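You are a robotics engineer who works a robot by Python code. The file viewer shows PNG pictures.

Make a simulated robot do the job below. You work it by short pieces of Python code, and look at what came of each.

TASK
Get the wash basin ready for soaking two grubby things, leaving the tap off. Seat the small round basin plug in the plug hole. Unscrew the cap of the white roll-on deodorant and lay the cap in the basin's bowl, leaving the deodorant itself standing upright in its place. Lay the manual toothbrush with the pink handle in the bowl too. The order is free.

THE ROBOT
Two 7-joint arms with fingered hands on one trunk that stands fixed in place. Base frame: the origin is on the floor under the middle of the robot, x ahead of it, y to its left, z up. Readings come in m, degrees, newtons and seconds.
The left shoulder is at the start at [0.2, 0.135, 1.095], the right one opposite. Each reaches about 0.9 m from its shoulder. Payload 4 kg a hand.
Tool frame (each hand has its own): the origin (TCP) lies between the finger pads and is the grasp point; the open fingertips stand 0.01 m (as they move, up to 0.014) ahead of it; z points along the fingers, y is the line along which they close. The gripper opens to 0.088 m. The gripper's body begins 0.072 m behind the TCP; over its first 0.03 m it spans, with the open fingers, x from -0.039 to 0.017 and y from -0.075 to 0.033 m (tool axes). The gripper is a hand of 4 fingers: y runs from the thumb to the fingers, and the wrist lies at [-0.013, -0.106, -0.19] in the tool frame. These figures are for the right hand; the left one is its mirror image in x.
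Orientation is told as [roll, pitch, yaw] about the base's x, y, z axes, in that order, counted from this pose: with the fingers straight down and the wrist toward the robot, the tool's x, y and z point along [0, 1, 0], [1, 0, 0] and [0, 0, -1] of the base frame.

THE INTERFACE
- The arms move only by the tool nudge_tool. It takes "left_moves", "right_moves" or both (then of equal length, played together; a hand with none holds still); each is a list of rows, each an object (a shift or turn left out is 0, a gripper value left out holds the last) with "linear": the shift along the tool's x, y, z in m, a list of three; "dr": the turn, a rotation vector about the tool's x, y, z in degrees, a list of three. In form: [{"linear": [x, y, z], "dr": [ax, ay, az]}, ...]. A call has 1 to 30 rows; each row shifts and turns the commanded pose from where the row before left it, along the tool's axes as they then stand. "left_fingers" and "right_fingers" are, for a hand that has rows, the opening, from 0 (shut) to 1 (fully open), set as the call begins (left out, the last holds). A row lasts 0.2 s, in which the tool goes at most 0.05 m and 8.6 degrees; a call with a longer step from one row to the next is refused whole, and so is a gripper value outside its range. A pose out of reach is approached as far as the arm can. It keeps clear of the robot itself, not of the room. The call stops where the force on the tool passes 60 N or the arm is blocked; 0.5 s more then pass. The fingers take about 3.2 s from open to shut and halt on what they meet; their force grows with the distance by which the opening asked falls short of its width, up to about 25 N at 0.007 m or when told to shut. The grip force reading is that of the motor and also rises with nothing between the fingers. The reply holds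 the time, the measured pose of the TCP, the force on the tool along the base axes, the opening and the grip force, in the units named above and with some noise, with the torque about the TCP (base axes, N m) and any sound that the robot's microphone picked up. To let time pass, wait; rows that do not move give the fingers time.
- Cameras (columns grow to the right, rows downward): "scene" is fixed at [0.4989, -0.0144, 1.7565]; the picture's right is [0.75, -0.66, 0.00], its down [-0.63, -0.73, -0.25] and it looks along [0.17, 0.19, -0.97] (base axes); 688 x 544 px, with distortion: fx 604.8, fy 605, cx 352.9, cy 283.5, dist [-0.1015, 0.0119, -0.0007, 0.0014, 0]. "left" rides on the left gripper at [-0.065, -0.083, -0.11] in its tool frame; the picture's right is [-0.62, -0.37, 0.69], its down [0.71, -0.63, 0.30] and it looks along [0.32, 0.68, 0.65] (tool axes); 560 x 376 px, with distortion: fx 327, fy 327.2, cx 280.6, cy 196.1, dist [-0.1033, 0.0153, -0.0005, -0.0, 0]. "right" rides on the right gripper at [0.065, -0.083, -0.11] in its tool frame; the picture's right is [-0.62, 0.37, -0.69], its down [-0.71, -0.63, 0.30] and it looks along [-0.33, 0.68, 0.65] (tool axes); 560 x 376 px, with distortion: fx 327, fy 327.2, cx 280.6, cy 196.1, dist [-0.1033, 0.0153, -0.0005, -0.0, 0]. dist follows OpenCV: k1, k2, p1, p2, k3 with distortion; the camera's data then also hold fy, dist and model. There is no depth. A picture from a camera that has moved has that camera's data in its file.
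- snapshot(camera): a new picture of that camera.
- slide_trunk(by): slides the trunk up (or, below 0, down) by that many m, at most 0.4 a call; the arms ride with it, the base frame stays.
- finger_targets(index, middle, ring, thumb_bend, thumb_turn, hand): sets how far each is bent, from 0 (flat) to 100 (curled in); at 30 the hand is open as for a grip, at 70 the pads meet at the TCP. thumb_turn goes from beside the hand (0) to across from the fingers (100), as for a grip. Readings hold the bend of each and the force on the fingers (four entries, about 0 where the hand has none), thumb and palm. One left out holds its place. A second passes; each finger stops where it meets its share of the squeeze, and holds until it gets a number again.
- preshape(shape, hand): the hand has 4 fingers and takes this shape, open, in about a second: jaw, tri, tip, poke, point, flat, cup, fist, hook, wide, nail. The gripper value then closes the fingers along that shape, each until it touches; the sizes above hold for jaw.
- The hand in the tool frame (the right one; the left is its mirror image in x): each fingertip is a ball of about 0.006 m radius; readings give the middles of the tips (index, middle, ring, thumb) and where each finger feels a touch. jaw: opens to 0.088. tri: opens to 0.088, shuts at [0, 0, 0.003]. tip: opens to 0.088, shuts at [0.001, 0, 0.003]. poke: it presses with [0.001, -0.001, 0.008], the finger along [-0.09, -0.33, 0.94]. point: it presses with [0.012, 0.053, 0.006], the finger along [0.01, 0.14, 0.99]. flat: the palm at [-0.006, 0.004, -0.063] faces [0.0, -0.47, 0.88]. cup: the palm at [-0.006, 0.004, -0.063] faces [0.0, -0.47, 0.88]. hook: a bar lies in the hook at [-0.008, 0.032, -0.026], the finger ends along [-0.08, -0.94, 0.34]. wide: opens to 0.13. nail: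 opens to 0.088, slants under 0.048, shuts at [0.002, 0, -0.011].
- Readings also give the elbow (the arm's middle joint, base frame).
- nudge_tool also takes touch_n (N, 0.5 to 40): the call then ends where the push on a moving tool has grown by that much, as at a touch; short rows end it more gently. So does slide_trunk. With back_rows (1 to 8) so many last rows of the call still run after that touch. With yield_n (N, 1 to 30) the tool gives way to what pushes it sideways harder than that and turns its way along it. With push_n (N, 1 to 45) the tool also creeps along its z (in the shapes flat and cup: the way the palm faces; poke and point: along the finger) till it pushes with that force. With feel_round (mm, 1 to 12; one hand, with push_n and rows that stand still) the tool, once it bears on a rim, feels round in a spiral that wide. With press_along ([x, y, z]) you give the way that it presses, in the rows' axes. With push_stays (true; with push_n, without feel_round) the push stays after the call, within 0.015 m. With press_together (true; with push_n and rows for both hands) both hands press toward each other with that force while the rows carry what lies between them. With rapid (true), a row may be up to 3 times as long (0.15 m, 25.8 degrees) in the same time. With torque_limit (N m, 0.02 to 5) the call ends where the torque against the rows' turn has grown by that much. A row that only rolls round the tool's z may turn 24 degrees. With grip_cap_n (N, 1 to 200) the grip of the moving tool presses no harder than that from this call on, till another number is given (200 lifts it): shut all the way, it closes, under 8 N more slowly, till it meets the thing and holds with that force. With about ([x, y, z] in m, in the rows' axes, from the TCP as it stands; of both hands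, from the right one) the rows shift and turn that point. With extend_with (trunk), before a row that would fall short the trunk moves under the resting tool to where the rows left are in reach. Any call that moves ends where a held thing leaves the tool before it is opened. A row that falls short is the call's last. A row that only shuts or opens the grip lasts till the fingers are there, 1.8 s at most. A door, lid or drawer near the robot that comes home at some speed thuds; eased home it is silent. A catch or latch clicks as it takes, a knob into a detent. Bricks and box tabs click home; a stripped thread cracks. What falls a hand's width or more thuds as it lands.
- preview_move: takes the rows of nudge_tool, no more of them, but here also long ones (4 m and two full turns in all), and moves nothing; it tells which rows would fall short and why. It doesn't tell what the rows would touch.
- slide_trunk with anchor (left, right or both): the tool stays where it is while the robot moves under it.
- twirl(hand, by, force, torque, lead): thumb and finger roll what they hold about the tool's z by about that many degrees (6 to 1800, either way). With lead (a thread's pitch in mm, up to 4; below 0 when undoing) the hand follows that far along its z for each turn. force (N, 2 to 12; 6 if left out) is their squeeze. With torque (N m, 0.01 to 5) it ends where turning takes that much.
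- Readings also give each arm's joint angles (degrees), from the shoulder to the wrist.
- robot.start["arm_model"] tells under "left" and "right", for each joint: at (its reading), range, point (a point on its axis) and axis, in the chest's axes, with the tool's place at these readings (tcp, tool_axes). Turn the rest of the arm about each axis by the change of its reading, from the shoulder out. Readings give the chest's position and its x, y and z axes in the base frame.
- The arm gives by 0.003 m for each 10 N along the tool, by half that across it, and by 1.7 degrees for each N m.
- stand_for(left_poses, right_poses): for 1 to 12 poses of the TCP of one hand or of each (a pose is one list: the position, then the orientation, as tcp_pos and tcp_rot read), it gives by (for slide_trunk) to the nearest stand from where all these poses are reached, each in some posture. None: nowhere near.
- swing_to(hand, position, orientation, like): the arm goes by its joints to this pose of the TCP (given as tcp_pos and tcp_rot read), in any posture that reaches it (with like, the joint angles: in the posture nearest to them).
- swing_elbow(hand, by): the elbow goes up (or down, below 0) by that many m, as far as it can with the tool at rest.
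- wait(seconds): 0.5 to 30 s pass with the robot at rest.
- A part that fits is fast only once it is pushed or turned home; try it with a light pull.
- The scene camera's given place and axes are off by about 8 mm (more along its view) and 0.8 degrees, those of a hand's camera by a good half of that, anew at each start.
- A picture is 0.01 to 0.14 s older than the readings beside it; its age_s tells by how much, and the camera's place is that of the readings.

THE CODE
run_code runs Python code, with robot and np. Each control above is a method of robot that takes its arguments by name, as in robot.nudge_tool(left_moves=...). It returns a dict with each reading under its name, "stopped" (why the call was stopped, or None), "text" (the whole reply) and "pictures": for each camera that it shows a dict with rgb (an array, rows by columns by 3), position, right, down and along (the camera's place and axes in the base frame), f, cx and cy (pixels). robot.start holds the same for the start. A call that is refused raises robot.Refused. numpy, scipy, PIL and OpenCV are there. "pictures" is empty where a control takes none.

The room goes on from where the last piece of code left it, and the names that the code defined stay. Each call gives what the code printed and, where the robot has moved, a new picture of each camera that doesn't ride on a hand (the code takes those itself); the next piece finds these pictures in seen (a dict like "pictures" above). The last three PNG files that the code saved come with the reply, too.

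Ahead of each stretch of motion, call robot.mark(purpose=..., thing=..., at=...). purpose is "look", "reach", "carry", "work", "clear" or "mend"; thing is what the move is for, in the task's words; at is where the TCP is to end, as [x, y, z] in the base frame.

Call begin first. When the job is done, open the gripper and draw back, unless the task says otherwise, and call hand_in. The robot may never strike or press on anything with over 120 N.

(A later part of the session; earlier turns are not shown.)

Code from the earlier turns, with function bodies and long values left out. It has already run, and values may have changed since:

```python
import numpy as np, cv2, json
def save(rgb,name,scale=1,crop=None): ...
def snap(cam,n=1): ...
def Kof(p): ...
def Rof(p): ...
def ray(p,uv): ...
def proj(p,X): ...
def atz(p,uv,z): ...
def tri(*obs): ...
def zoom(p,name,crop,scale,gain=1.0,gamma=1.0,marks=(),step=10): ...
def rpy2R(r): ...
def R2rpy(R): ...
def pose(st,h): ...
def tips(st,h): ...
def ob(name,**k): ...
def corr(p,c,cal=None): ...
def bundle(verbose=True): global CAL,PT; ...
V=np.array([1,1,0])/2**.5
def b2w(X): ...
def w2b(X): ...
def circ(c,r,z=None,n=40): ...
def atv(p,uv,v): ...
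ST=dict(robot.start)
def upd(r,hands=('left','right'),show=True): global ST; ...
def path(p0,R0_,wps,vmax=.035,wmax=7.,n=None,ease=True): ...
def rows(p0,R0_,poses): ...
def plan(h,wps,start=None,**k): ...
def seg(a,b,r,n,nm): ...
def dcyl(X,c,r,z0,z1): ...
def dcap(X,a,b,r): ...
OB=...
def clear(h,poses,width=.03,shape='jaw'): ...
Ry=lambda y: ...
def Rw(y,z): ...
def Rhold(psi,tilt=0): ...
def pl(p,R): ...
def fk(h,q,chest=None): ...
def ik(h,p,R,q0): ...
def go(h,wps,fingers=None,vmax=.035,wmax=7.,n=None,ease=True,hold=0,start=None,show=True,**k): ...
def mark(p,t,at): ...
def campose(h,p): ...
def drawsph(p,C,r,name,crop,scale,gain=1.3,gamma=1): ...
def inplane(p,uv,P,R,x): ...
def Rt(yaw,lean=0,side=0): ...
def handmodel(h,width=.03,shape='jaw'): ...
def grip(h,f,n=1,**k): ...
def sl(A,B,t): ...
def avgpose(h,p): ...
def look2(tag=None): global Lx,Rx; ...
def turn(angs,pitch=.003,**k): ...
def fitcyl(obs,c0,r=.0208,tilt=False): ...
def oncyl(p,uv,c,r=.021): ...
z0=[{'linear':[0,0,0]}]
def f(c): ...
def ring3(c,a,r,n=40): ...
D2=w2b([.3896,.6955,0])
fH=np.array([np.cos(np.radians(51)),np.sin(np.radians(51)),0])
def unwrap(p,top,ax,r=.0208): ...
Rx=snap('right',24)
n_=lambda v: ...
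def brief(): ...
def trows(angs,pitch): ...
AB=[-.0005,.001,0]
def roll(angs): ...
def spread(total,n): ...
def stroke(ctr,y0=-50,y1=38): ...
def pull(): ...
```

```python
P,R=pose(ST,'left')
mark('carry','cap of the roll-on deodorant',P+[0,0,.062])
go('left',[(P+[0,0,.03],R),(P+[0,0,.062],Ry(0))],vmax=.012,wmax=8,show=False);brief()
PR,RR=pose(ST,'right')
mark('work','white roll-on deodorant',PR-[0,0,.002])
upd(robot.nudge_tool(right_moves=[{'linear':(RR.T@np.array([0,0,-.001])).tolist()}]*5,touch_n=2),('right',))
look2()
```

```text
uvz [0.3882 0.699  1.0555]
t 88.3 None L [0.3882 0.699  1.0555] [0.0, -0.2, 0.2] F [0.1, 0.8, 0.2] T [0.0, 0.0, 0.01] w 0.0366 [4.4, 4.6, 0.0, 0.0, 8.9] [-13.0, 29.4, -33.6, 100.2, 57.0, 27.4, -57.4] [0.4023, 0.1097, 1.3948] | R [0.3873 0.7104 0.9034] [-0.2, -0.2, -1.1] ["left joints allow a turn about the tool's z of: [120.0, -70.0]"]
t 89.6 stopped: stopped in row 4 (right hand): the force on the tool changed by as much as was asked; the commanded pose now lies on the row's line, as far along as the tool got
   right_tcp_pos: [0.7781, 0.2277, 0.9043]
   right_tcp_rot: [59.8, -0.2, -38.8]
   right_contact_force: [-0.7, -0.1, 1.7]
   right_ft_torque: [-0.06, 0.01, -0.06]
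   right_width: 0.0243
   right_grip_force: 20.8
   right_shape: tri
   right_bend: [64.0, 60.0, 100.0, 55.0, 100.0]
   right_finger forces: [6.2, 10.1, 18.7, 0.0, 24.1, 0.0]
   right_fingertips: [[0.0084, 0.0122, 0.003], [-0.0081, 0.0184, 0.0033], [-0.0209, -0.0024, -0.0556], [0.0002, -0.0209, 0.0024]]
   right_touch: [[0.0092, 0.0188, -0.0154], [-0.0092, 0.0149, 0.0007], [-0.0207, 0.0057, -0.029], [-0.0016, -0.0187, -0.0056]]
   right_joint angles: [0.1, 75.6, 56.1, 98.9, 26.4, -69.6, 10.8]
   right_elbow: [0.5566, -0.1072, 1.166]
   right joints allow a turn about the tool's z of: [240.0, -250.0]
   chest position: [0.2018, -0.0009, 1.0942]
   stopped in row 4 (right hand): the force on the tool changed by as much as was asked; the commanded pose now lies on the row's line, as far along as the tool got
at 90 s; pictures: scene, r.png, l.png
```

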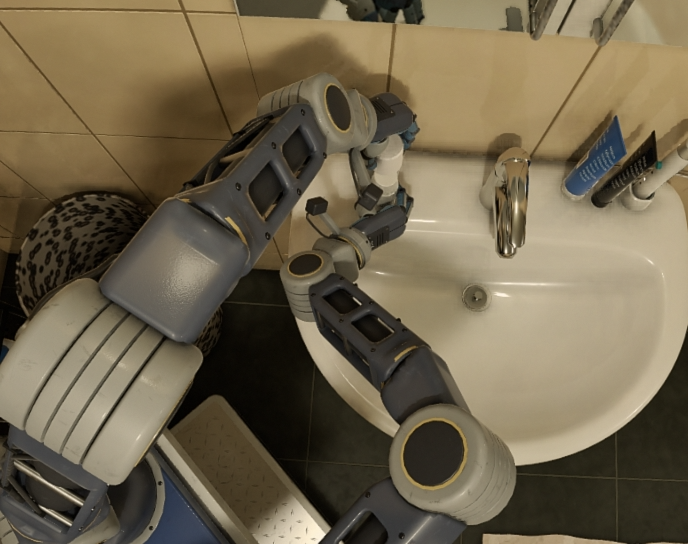

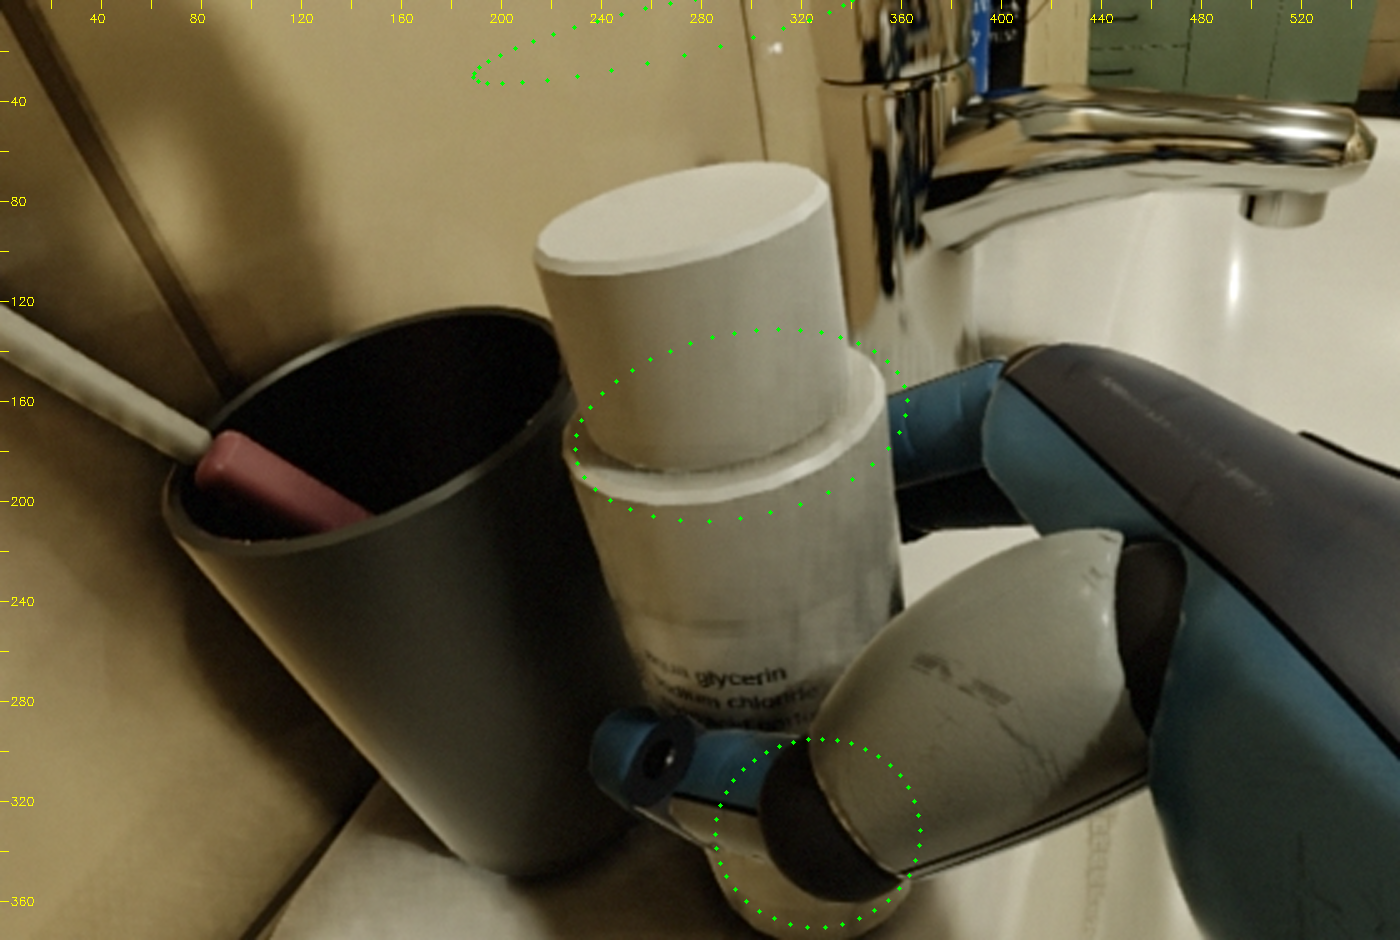

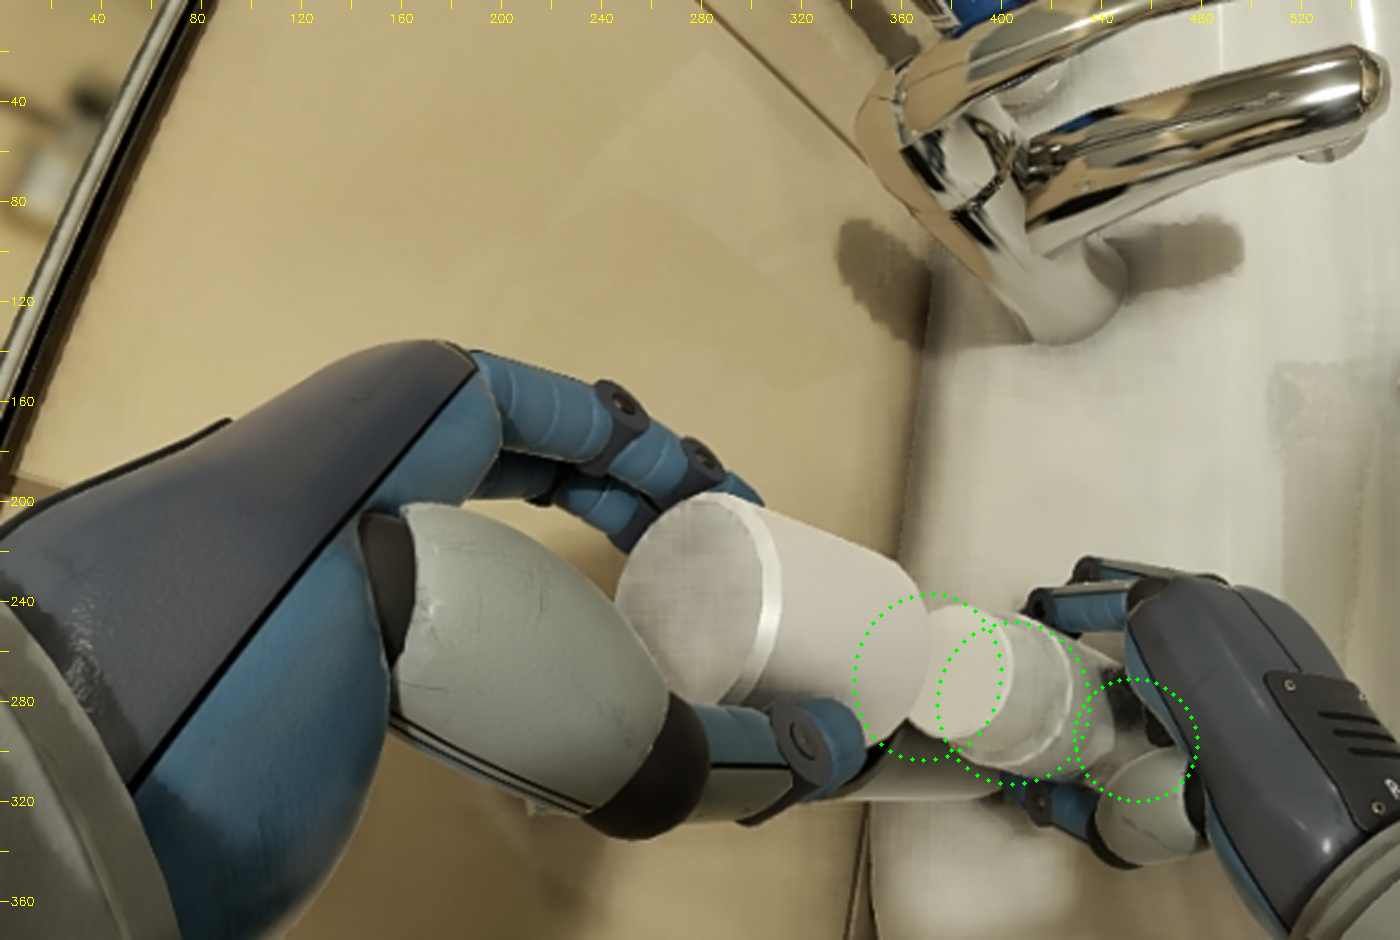

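```python
print('label',oncyl(corr(Rx,'right'),(314,268),D2+.002*V))
PR,RR=pose(ST,'right')
mark('clear','white roll-on deodorant',PR-.06*fH+[0,0,.01])
b=(RR.T@(-.0015*fH)).tolist()
upd(robot.nudge_tool(right_moves=[{'linear':b}]*4+z0,right_fingers=.72))
look2()
```

```text
label (171.3, np.float64(0.9278))
t 90.8 stopped: None
   left_tcp_pos: [0.7688, 0.2199, 1.0555]
   left_tcp_rot: [0.0, -0.2, 0.2]
   left_contact_force: [0.2, 0.2, 0.3]
   left_ft_torque: [-0.03, 0.0, -0.03]
   left_width: 0.0366
   left_grip_force: 9.2
   left_shape: tri
   left_bend: [53.0, 54.0, 100.0, 54.0, 100.0]
   left_finger forces: [4.3, 4.7, 0.1, 0.0, 9.0, 0.0]
   left_fingertips: [[-0.0079, 0.0238, 0.0026], [0.007, 0.0243, 0.0027], [0.0207, -0.0045, -0.0549], [-0.0006, -0.0249, 0.0017]]
   left_touch: [[-0.0076, 0.0199, 0.0026], [0.0068, 0.0191, 0.0023], -, [-0.0002, -0.0211, 0.0023]]
   left_joint angles: [-13.0, 29.4, -33.6, 100.2, 57.0, 27.4, -57.3]
   left_elbow: [0.4023, 0.1097, 1.3948]
   right_tcp_pos: [0.7718, 0.2239, 0.9022]
   right_tcp_rot: [59.8, -0.2, -38.8]
   right_contact_force: [0.2, 0.2, 0.0]
   right_ft_torque: [0.0, 0.03, 0.0]
   right_width: 0.0615
   right_grip_force: 0.1
   right_shape: tri
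   right_bend: [41.0, 41.0, 96.0, 43.0, 99.0]
   right_finger forces: [0.0, 0.1, 0.0, 0.0, 0.0, 0.0]
   right_fingertips: [[0.0081, 0.0371, 0.0033], [-0.0071, 0.038, 0.0027], [-0.0207, -0.0056, -0.0482], [0.0, -0.0384, 0.0016]]
   right_joint angles: [0.8, 75.2, 56.0, 100.6, 26.0, -70.3, 11.5]
   right_elbow: [0.5542, -0.1074, 1.1654]
   right joints allow a turn about the tool's z of: [240.0, -260.0]
   chest position: [0.2019, -0.0009, 1.0942]
at 91 s; pictures: scene, r.png, l.png
```

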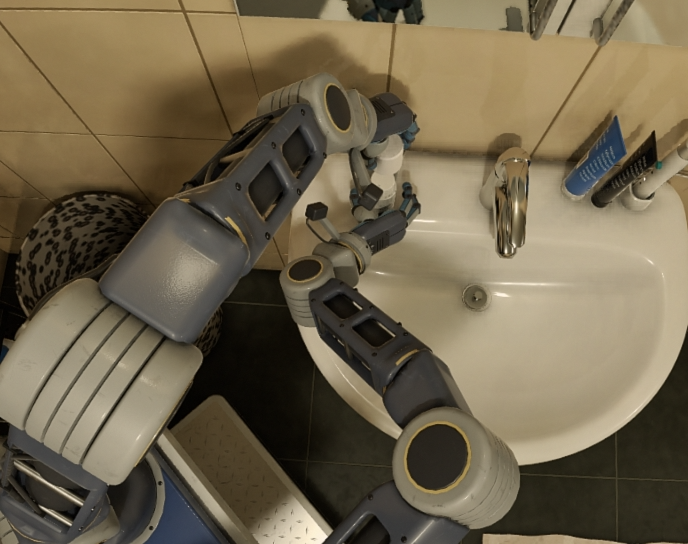

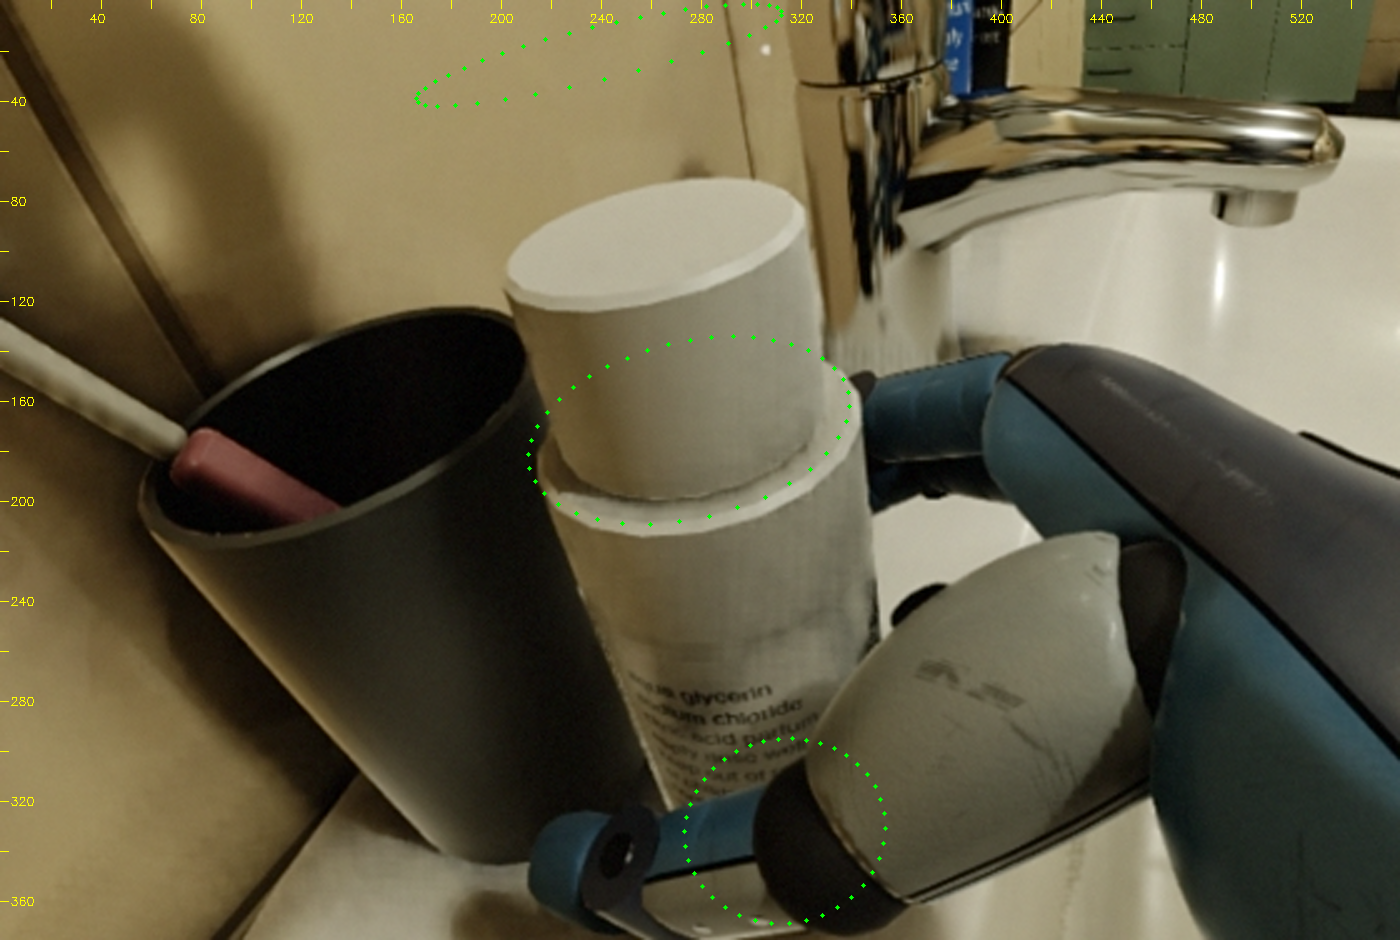

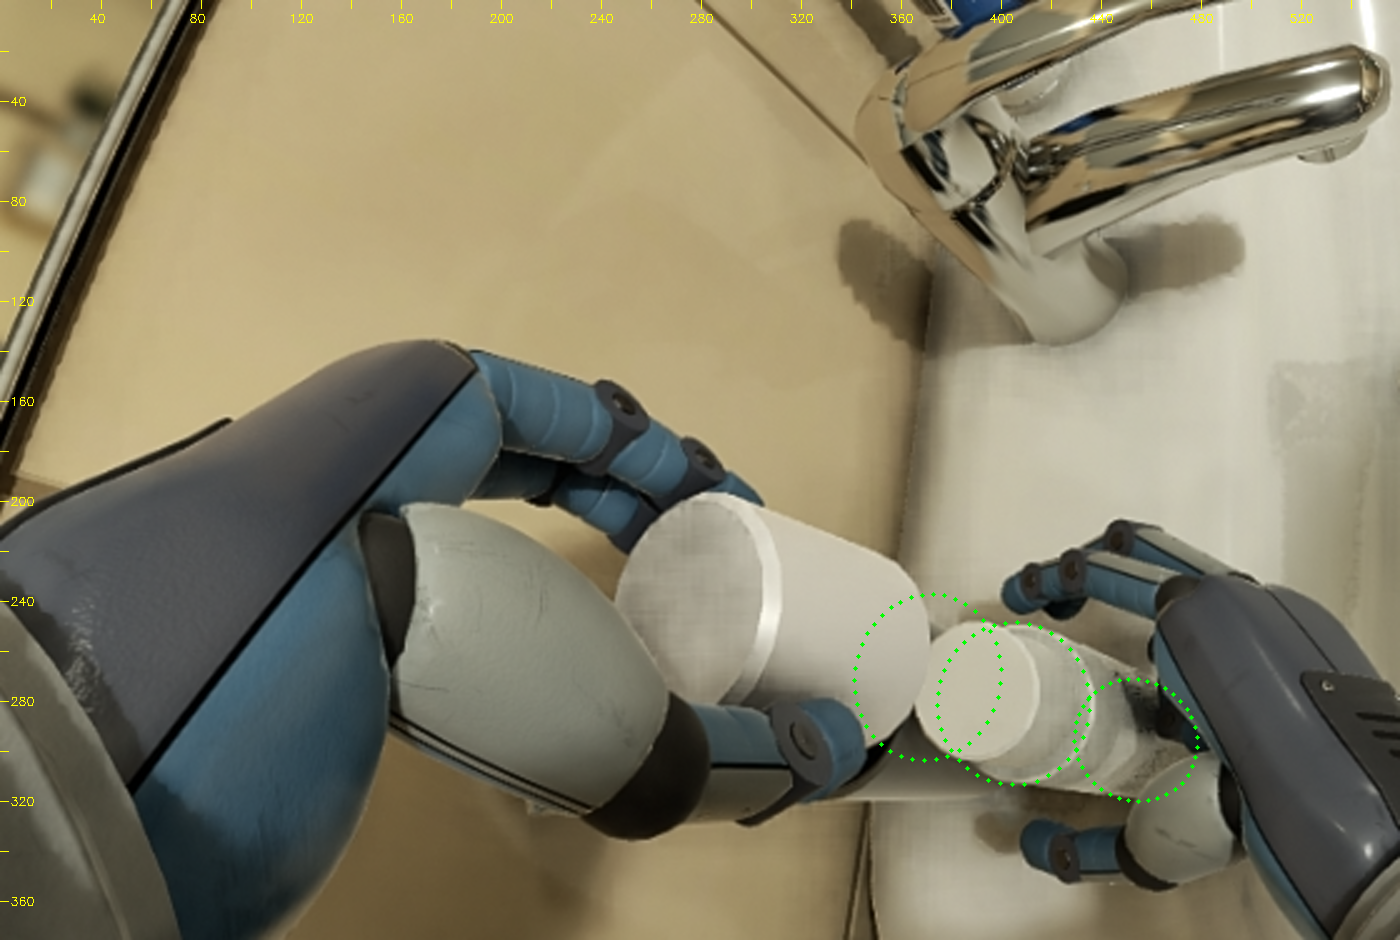

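```python
print('label',oncyl(corr(Rx,'right'),(308,274.5),D2-.002*V))
OB['deo']=lambda X:np.minimum(dcyl(X,(.3895,.6935),.0215,.85,.956),dcyl(X,(.3895,.6935),.017,.85,.983))
PR,RR=pose(ST,'right');PL,RL=pose(ST,'left')
RP=Rhold(45,55)
wpR=[(PR-.05*fH+[0,0,.012],RR),(w2b([.45,.53,.96]),sl(RR,RP,.3)),(w2b([.63,.31,1.06]),RP)]
psR,rwR=plan('right',wpR,vmax=.04);print(len(rwR),clear('right',psR[2:],.062,'tri'))
q=np.array(ST['right_joint angles'])
for p in psR[::3]+psR[-1:]:
    q,e=ik('right',*p,q);print(q.round(0),fk('right',q)[2][3].round(3))
wpL=[(w2b([.41,.62,1.04]),Ry(-3)),(w2b([.47,.54,.92]),Ry(-8)),(w2b([.505,.55,.80]),Ry(-10))]
psL,rwL=plan('left',wpL,vmax=.03);print(len(rwL),clear('left',psL,.04,'tri'))
q=np.array(ST['left_joint angles'])
for p in psL[::2]+psL[-1:]:
    q,e=ik('left',*p,q);print(q.round(0),fk('left',q)[2][3].round(3))
rwL=z0*8+rwL;rwR=rwR+z0*(len(rwL)-len(rwR))
print(robot.preview_move(left_moves=rwL,right_moves=rwR)['text'])
```

```text
label (173.9, np.float64(0.9255))
15 {'wall': (0.157, 'fing', 0), 'deo': (0.041, 'thumb', 0), 'cup': (0.09, 'fing', 0), 'brush': (0.138, 'thumb', 0), 'tap': (0.099, 'fing', 1), 'basin': (0.063, 'fing', 0)}
[  2.  75.  56. 103.  26. -72.  12.] [ 0.554 -0.116  1.171]
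[ 14.  66.  58. 123.  27. -76.  16.] [ 0.536 -0.185  1.222]
[ 30.  53.  62. 136.  33. -67.  13.] [ 0.474 -0.257  1.299]
[ 52.  38.  67. 141.  36. -48.   7.] [ 0.371 -0.296  1.372]
[ 70.  23.  66. 137.  35. -23.   2.] [ 0.284 -0.271  1.42 ]
[ 73.  20.  63. 133.  35. -15.  -1.] [ 0.272 -0.258  1.428]
15 {'wall': (0.068, 'palm', 0), 'deo': (0.058, 'fing', 2), 'cup': (0.097, 'fing', 0), 'brush': (0.091, 'curl', 0), 'tap': (0.054, 'fing', 10), 'basin': (0.063, 'curl', 14)}
[-14.  29. -34. 101.  57.  27. -57.] [0.399 0.106 1.396]
[-18.  25. -32. 108.  57.  22. -58.] [0.377 0.096 1.409]
[-20.  23. -26. 114.  62.  15. -62.] [0.368 0.091 1.413]
[-22.  26. -22. 118.  91.  10. -89.] [0.382 0.076 1.403]
[ -35.   36.  -34.  119.  117.   18. -107.] [0.407 0.016 1.368]
[ -37.   47.  -37.  116.  127.   25. -113.] [ 0.438 -0.019  1.321]
[ -37.   56.  -36.  111.  134.   29. -115.] [ 0.466 -0.04   1.27 ]
[ -37.   61.  -36.  108.  137.   30. -116.] [ 0.478 -0.045  1.243]
[ -37.   61.  -36.  108.  137.   30. -116.] [ 0.478 -0.045  1.243]
every row is in reach
left fingertips at the last pose, as now bent (base frame): [[0.769, 0.019, 0.796], [0.771, 0.034, 0.796], [0.746, 0.053, 0.854], [0.722, 0.036, 0.797]]
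right fingertips at the last pose, as now bent (base frame): [[0.698, -0.247, 1.062], [0.69, -0.256, 1.054], [0.63, -0.254, 1.088], [0.64, -0.198, 1.059]]
at 91 s; pictures: scene
```

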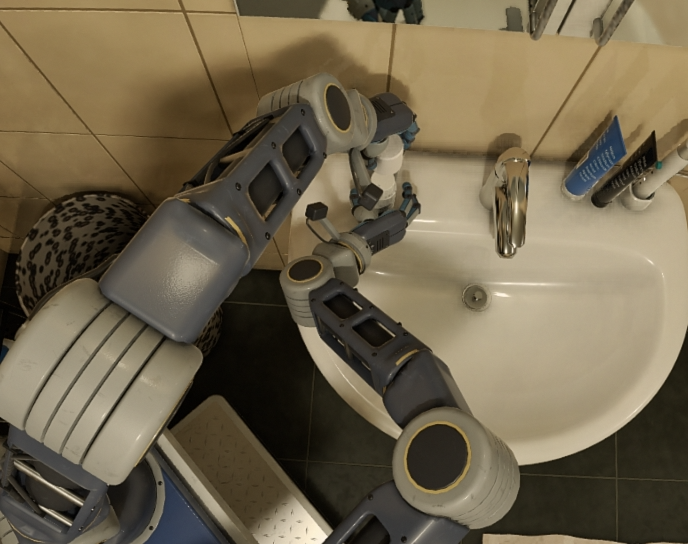

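```python
RP=Rhold(60,55)
wpR=[(PR-.05*fH+[0,0,.012],RR),(w2b([.46,.53,.96]),sl(RR,RP,.3)),(w2b([.71,.29,1.05]),RP)]
psR,rwR=plan('right',wpR,vmax=.04);print(len(rwR),clear('right',psR[2:],.062,'tri'))
pv=robot.preview_move(right_moves=rwR)['text'];print(pv)
if pv.startswith('every'):
    mark('clear','white roll-on deodorant',wpR[-1][0])
    upd(robot.nudge_tool(right_moves=rwR,right_fingers=1),('right',))
look2()
T1=w2b([.47,.535,.92]);q0=np.array(ST['left_joint angles'])
q1,e=ik('left',T1,Ry(0),np.array([8,40,25,120,50,-28,-55.]));print(q1.round(0),e,fk('left',q1)[2][3])
for t in np.linspace(0,1,8):
    p,R,_=fk('left',q0+(q1-q0)*t);c=clear('left',[(p,R)],.04,'tri');print(b2w(p).round(3),R2rpy(R).round(0),{k:c[k][0] for k in c},'cap',OB['deo'](b2w(circ(p+.03*R[:,2],.021))).min().round(3))
```

```text
17 {'wall': (0.155, 'fing', 0), 'deo': (0.04, 'thumb', 0), 'cup': (0.088, 'fing', 0), 'brush': (0.136, 'thumb', 0), 'tap': (0.091, 'fing', 3), 'basin': (0.061, 'fing', 0)}
every row is in reach
right fingertips at the last pose, as now bent (base frame): [[0.745, -0.308, 1.052], [0.74, -0.32, 1.044], [0.681, -0.333, 1.077], [0.675, -0.277, 1.049]]
t 95.2 stopped: None
   right_tcp_pos: [0.7094, -0.2955, 1.049]
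   right_tcp_rot: [34.8, 0.0, -29.9]
   right_contact_force: [-0.4, -0.7, -0.1]
   right_ft_torque: [0.0, 0.01, 0.01]
   right_width: 0.0818
   right_grip_force: 0.1
   right_shape: tri
   right_bend: [30.0, 30.0, 95.0, 35.0, 97.0]
   right_finger forces: [0.0, 0.0, 0.1, 0.1, 0.1, 0.1]
   right_fingertips: [[0.0079, 0.0497, 0.0027], [-0.0074, 0.0506, 0.0028], [-0.0202, -0.0061, -0.0456], [0.0001, -0.05, 0.0015]]
   right_joint angles: [74.4, 35.4, 57.3, 115.6, 11.3, 2.5, -2.9]
   right_elbow: [0.2936, -0.342, 1.375]
   right joints allow a turn about the tool's z of: [190.0, -210.0]
   chest position: [0.2016, -0.0014, 1.0947]
[  8.  36.  23. 119.  60. -20. -57.] 0.008238959583391658 [0.43776926 0.15233847 1.36827563]
[0.388 0.697 1.056] [ 0. -0.  0.] {'wall': 0.06, 'deo': 0.062, 'cup': 0.097, 'brush': 0.085, 'tap': 0.149, 'basin': 0.195} cap 0.043
[0.404 0.682 1.024] [-0.  0.  1.] {'wall': 0.075, 'deo': 0.032, 'cup': 0.07, 'brush': 0.089, 'tap': 0.126, 'basin': 0.163} cap 0.011
[0.419 0.663 0.995] [-0.  1.  1.] {'wall': 0.094, 'deo': 0.02, 'cup': 0.061, 'brush': 0.097, 'tap': 0.108, 'basin': 0.135} cap 0.005
[0.432 0.64  0.97 ] [-0.  1.  1.] {'wall': 0.116, 'deo': 0.016, 'cup': 0.065, 'brush': 0.11, 'tap': 0.094, 'basin': 0.11} cap 0.026
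[0.444 0.616 0.95 ] [-0.  1.  1.] {'wall': 0.141, 'deo': 0.036, 'cup': 0.082, 'brush': 0.133, 'tap': 0.082, 'basin': 0.093} cap 0.052
[0.454 0.59  0.935] [-0.  1.  1.] {'wall': 0.167, 'deo': 0.059, 'cup': 0.107, 'brush': 0.159, 'tap': 0.075, 'basin': 0.088} cap 0.08
[0.463 0.562 0.925] [-0.  1.  0.] {'wall': 0.194, 'deo': 0.087, 'cup': 0.136, 'brush': 0.188, 'tap': 0.071, 'basin': 0.098} cap 0.108
[0.47  0.535 0.92 ] [-0. -0. -0.] {'wall': 0.222, 'deo': 0.114, 'cup': 0.164, 'brush': 0.216, 'tap': 0.073, 'basin': 0.117} cap 0.135
at 97 s; pictures: scene, r.png, l.png
```

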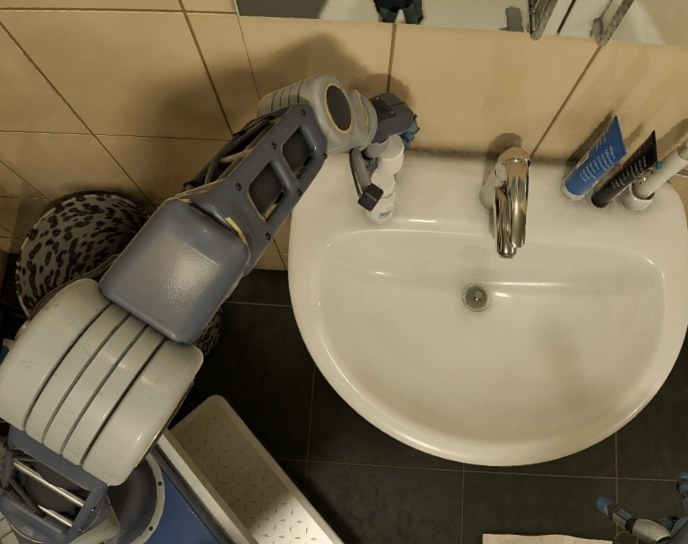

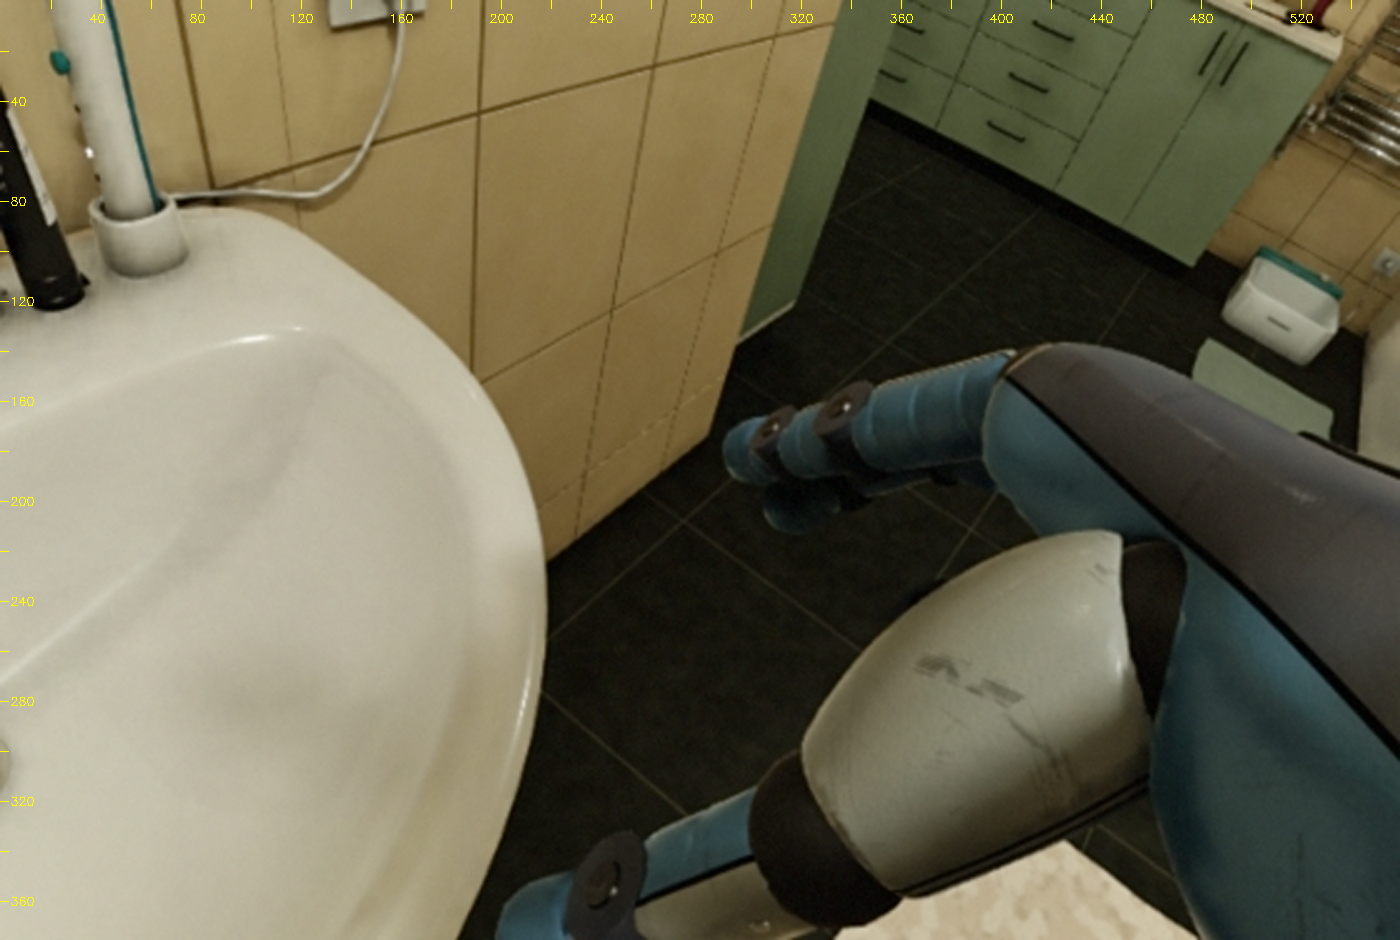

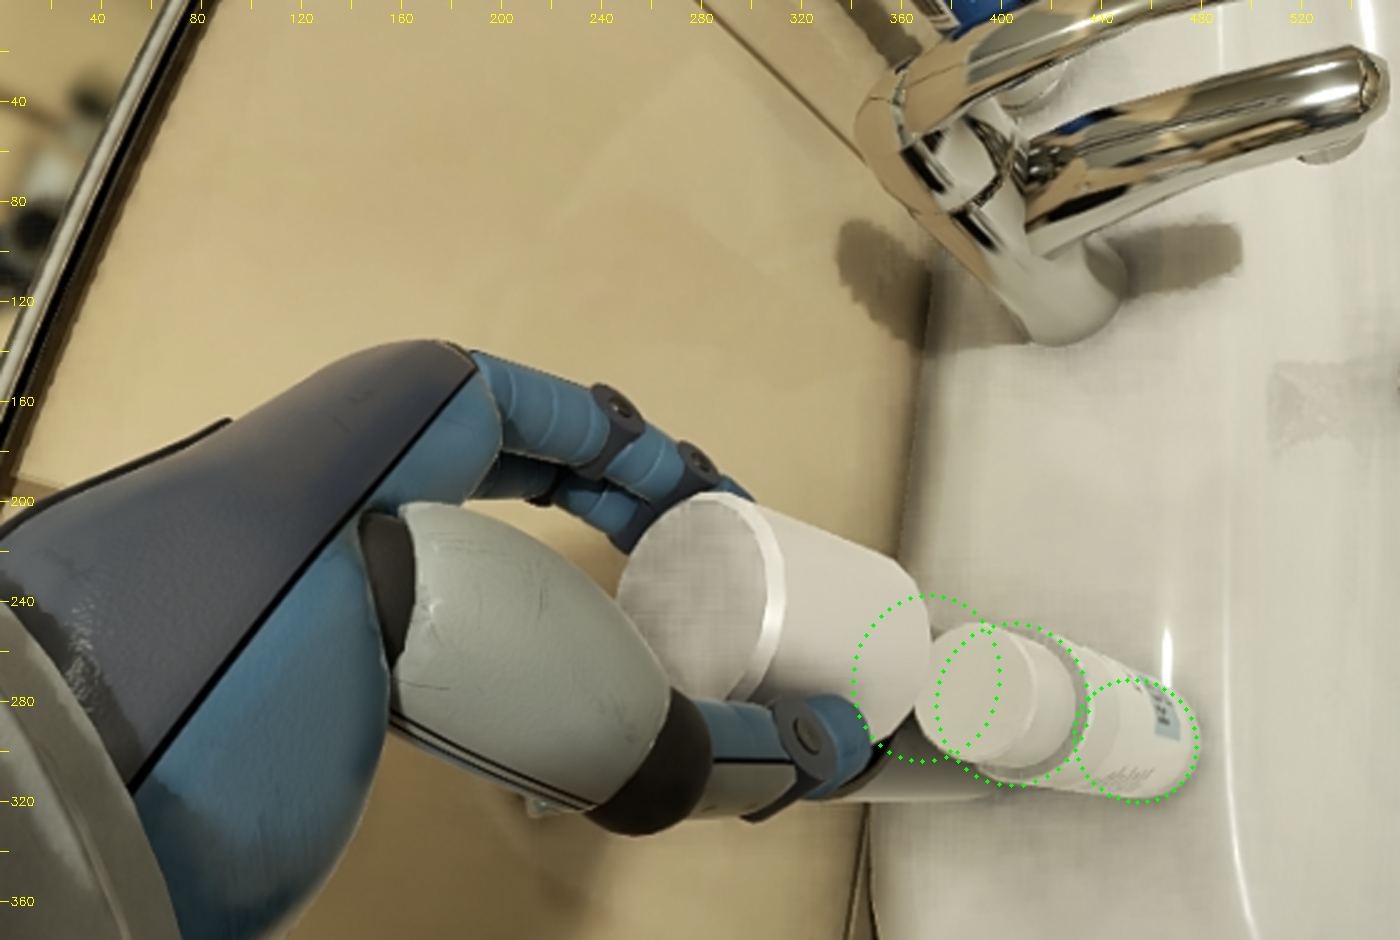

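```python
print(ST['left_grip_force'],ST['left_finger forces'],ST['left_fingertips'])
mark('carry','cap of the roll-on deodorant',w2b([.505,.55,.76]))
go('left',[(w2b([.425,.59,1.035]),Ry(0))],vmax=.035,grip_cap_n=9)
T1=w2b([.49,.54,.85]);q0=np.array(ST['left_joint angles'])
q1,e=ik('left',T1,Ry(0),np.array([12,50,32,118,45,-35,-55.]));print(q1.round(0),e,fk('left',q1)[2][3])
for t in np.linspace(0,1,8):
    p,R,_=fk('left',q0+(q1-q0)*t);c=clear('left',[(p,R)],.04,'tri');print(b2w(p).round(3),R2rpy(R).round(0),{k:c[k][0] for k in c})
```

```text
8.6 [4.3, 4.7, 0.0, 0.0, 9.0, 0.1] [[-0.0079, 0.0238, 0.0026], [0.007, 0.0243, 0.0027], [0.0207, -0.0045, -0.0549], [-0.0006, -0.0249, 0.0017]]
t 98.7 stopped: None
   left_tcp_pos: [0.7177, 0.1157, 1.0369]
   left_tcp_rot: [0.0, -0.2, 0.2]
   left_contact_force: [0.3, 0.2, -0.9]
   left_ft_torque: [-0.01, 0.0, 0.02]
   left_width: 0.0372
   left_grip_force: 8.7
   left_shape: tri
   left_bend: [53.0, 54.0, 100.0, 52.0, 100.0]
   left_finger forces: [3.5, 5.1, 0.0, 0.0, 8.6, 0.0]
   left_fingertips: [[-0.0063, 0.0248, 0.0025], [0.007, 0.0243, 0.0027], [0.0207, -0.0045, -0.0549], [-0.0006, -0.0249, 0.0017]]
   left_touch: [[-0.0067, 0.0193, 0.0033], [0.0067, 0.0204, 0.0025], -, [-0.0005, -0.0217, 0.0023]]
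   left_joint angles: [-27.5, 22.5, -32.5, 114.8, 55.3, 13.6, -49.5]
   left_elbow: [0.3556, 0.0786, 1.4182]
   left joints allow a turn about the tool's z of: [200.0, -190.0]
   chest position: [0.2016, -0.0014, 1.0947]
uvz [0.4257 0.5893 1.0369]
[ 13.  50.  31. 114.  52. -30. -56.] 0.0038503322800717585 [0.49346907 0.18071413 1.30292578]
[0.426 0.589 1.036] [-0. -0.  0.] {'wall': 0.169, 'deo': 0.086, 'cup': 0.142, 'brush': 0.178, 'tap': 0.117, 'basin': 0.183}
[0.435 0.589 0.998] [ 3.  1. -1.] {'wall': 0.17, 'deo': 0.066, 'cup': 0.123, 'brush': 0.167, 'tap': 0.095, 'basin': 0.147}
[0.443 0.585 0.96 ] [ 5.  2. -1.] {'wall': 0.174, 'deo': 0.063, 'cup': 0.114, 'brush': 0.163, 'tap': 0.08, 'basin': 0.113}
[0.451 0.579 0.926] [ 6.  2. -2.] {'wall': 0.181, 'deo': 0.069, 'cup': 0.118, 'brush': 0.17, 'tap': 0.076, 'basin': 0.088}
[0.458 0.57  0.896] [ 5.  2. -2.] {'wall': 0.19, 'deo': 0.081, 'cup': 0.129, 'brush': 0.184, 'tap': 0.065, 'basin': 0.075}
[0.467 0.559 0.872] [ 4.  2. -2.] {'wall': 0.2, 'deo': 0.094, 'cup': 0.142, 'brush': 0.196, 'tap': 0.063, 'basin': 0.074}
[0.478 0.549 0.856] [ 3.  1. -1.] {'wall': 0.21, 'deo': 0.108, 'cup': 0.156, 'brush': 0.21, 'tap': 0.064, 'basin': 0.076}
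[0.49 0.54 0.85] [-0. -0. -0.] {'wall': 0.217, 'deo': 0.119, 'cup': 0.166, 'brush': 0.221, 'tap': 0.063, 'basin': 0.082}
at 99 s; pictures: scene
```

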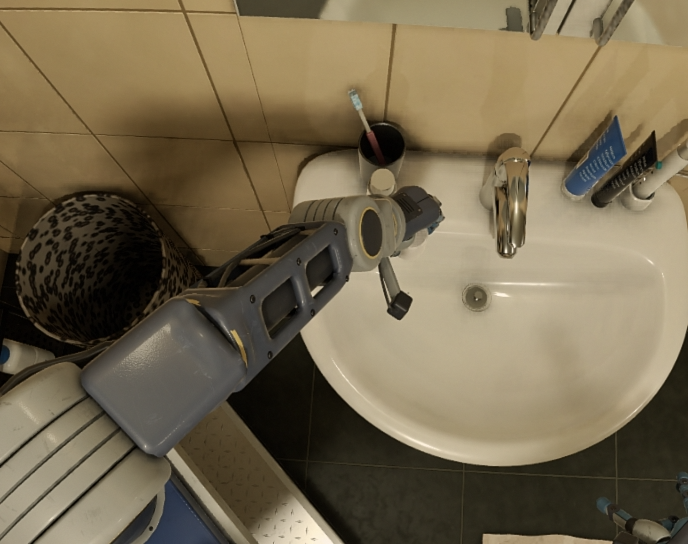

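```python
Lf=snap('left',6);zoom(Lf,'r.png',(0,0,560,376),2.5,gain=1.1,step=20)
upd(robot.swing_to(hand='left',position=T1.tolist(),orientation=[0,0,0],like=q1.tolist()),('left',))
P,R=pose(ST,'left');print(b2w(P))
if not ST['stopped'] and ST['left_finger forces'][4]>4:
    T=w2b([.505,.55,.80])
    ps=path(P,R,[(T,Ry(0))],n=4,ease=False)
    upd(robot.nudge_tool(left_moves=rows(P,R,ps)),show=False);brief()
    upd(robot.nudge_tool(left_moves=[{'linear':[0,0,.004]}]*6+[{'linear':[0,0,.002]}]*20,touch_n=2),('left',))
Lx=snap('left',6);zoom(Lx,'l.png',(0,0,560,376),2.5,gain=1.1,step=20);print(b2w(pose(ST,'left')[0]))
```

```text
t 104.6 stopped: None
   left_tcp_pos: [0.7284, 0.0337, 0.849]
   left_tcp_rot: [0.1, 0.0, -0.2]
   left_contact_force: [-0.7, 0.6, 0.0]
   left_ft_torque: [0.03, -0.02, 0.01]
   left_width: 0.0369
   left_grip_force: 9.2
   left_shape: tri
   left_bend: [53.0, 54.0, 100.0, 54.0, 100.0]
   left_finger forces: [3.6, 5.1, 0.1, 0.0, 8.8, 0.0]
   left_fingertips: [[-0.0063, 0.0248, 0.0025], [0.007, 0.0243, 0.0027], [0.0207, -0.0045, -0.0549], [-0.0006, -0.0249, 0.0017]]
   left_touch: [[-0.0064, 0.0204, 0.0038], [0.0072, 0.0204, 0.0034], -, [0.0006, -0.0207, 0.0024]]
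   left_joint angles: [10.3, 48.7, 27.9, 114.1, 50.3, -28.6, -52.8]
   left_elbow: [0.4908, 0.1701, 1.3078]
   chest position: [0.2017, -0.0014, 1.0944]
[0.49122708 0.53888608 0.849     ]
t 105.9 None L [0.5028 0.5514 0.8016] [-0.2, -0.1, 0.3] F [0.4, 0.6, 0.3] T [0.0, -0.01, 0.01] w 0.0369 [3.7, 5.1, 0.0, 0.0, 8.8] [9.7, 57.3, 27.1, 108.4, 45.1, -30.8, -50.2] [0.521, 0.1735, 1.2603] | R [0.7105 0.2926 1.049 ] [0.9, -0.4, 0.7] ["left joints allow a turn about the tool's z of: [200.0, -330.0]"]
t 110.6 stopped: stopped in row 21 (left hand): the force on the tool changed by as much as was asked; the commanded pose now lies on the row's line, as far along as the tool got
   left_tcp_pos: [0.7453, 0.033, 0.7531]
   left_tcp_rot: [-0.2, -0.1, 0.3]
   left_contact_force: [0.5, -1.0, 1.4]
   left_ft_torque: [0.01, 0.04, 0.02]
   left_width: 0.0364
   left_grip_force: 8.8
   left_shape: tri
   left_bend: [52.0, 54.0, 100.0, 54.0, 100.0]
   left_finger forces: [3.7, 5.2, 0.0, 0.0, 8.7, 0.0]
   left_fingertips: [[-0.0064, 0.0253, 0.0043], [0.0083, 0.024, 0.0033], [0.0207, -0.0045, -0.0549], [-0.0006, -0.0249, 0.0017]]
   left_touch: [[-0.0072, 0.0205, 0.0038], [0.0065, 0.0215, 0.0042], -, [0.0006, -0.0207, 0.0021]]
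   left_joint angles: [10.3, 65.1, 27.9, 105.3, 39.4, -34.4, -48.0]
   left_elbow: [0.5386, 0.1795, 1.2194]
   left joints allow a turn about the tool's z of: [200.0, -330.0]
   chest position: [0.2021, -0.0005, 1.0954]
   stopped in row 21 (left hand): the force on the tool changed by as much as was asked; the commanded pose now lies on the row's line, as far along as the tool got
[0.50367216 0.55034121 0.7531    ]
at 111 s; pictures: scene, r.png, l.png
```

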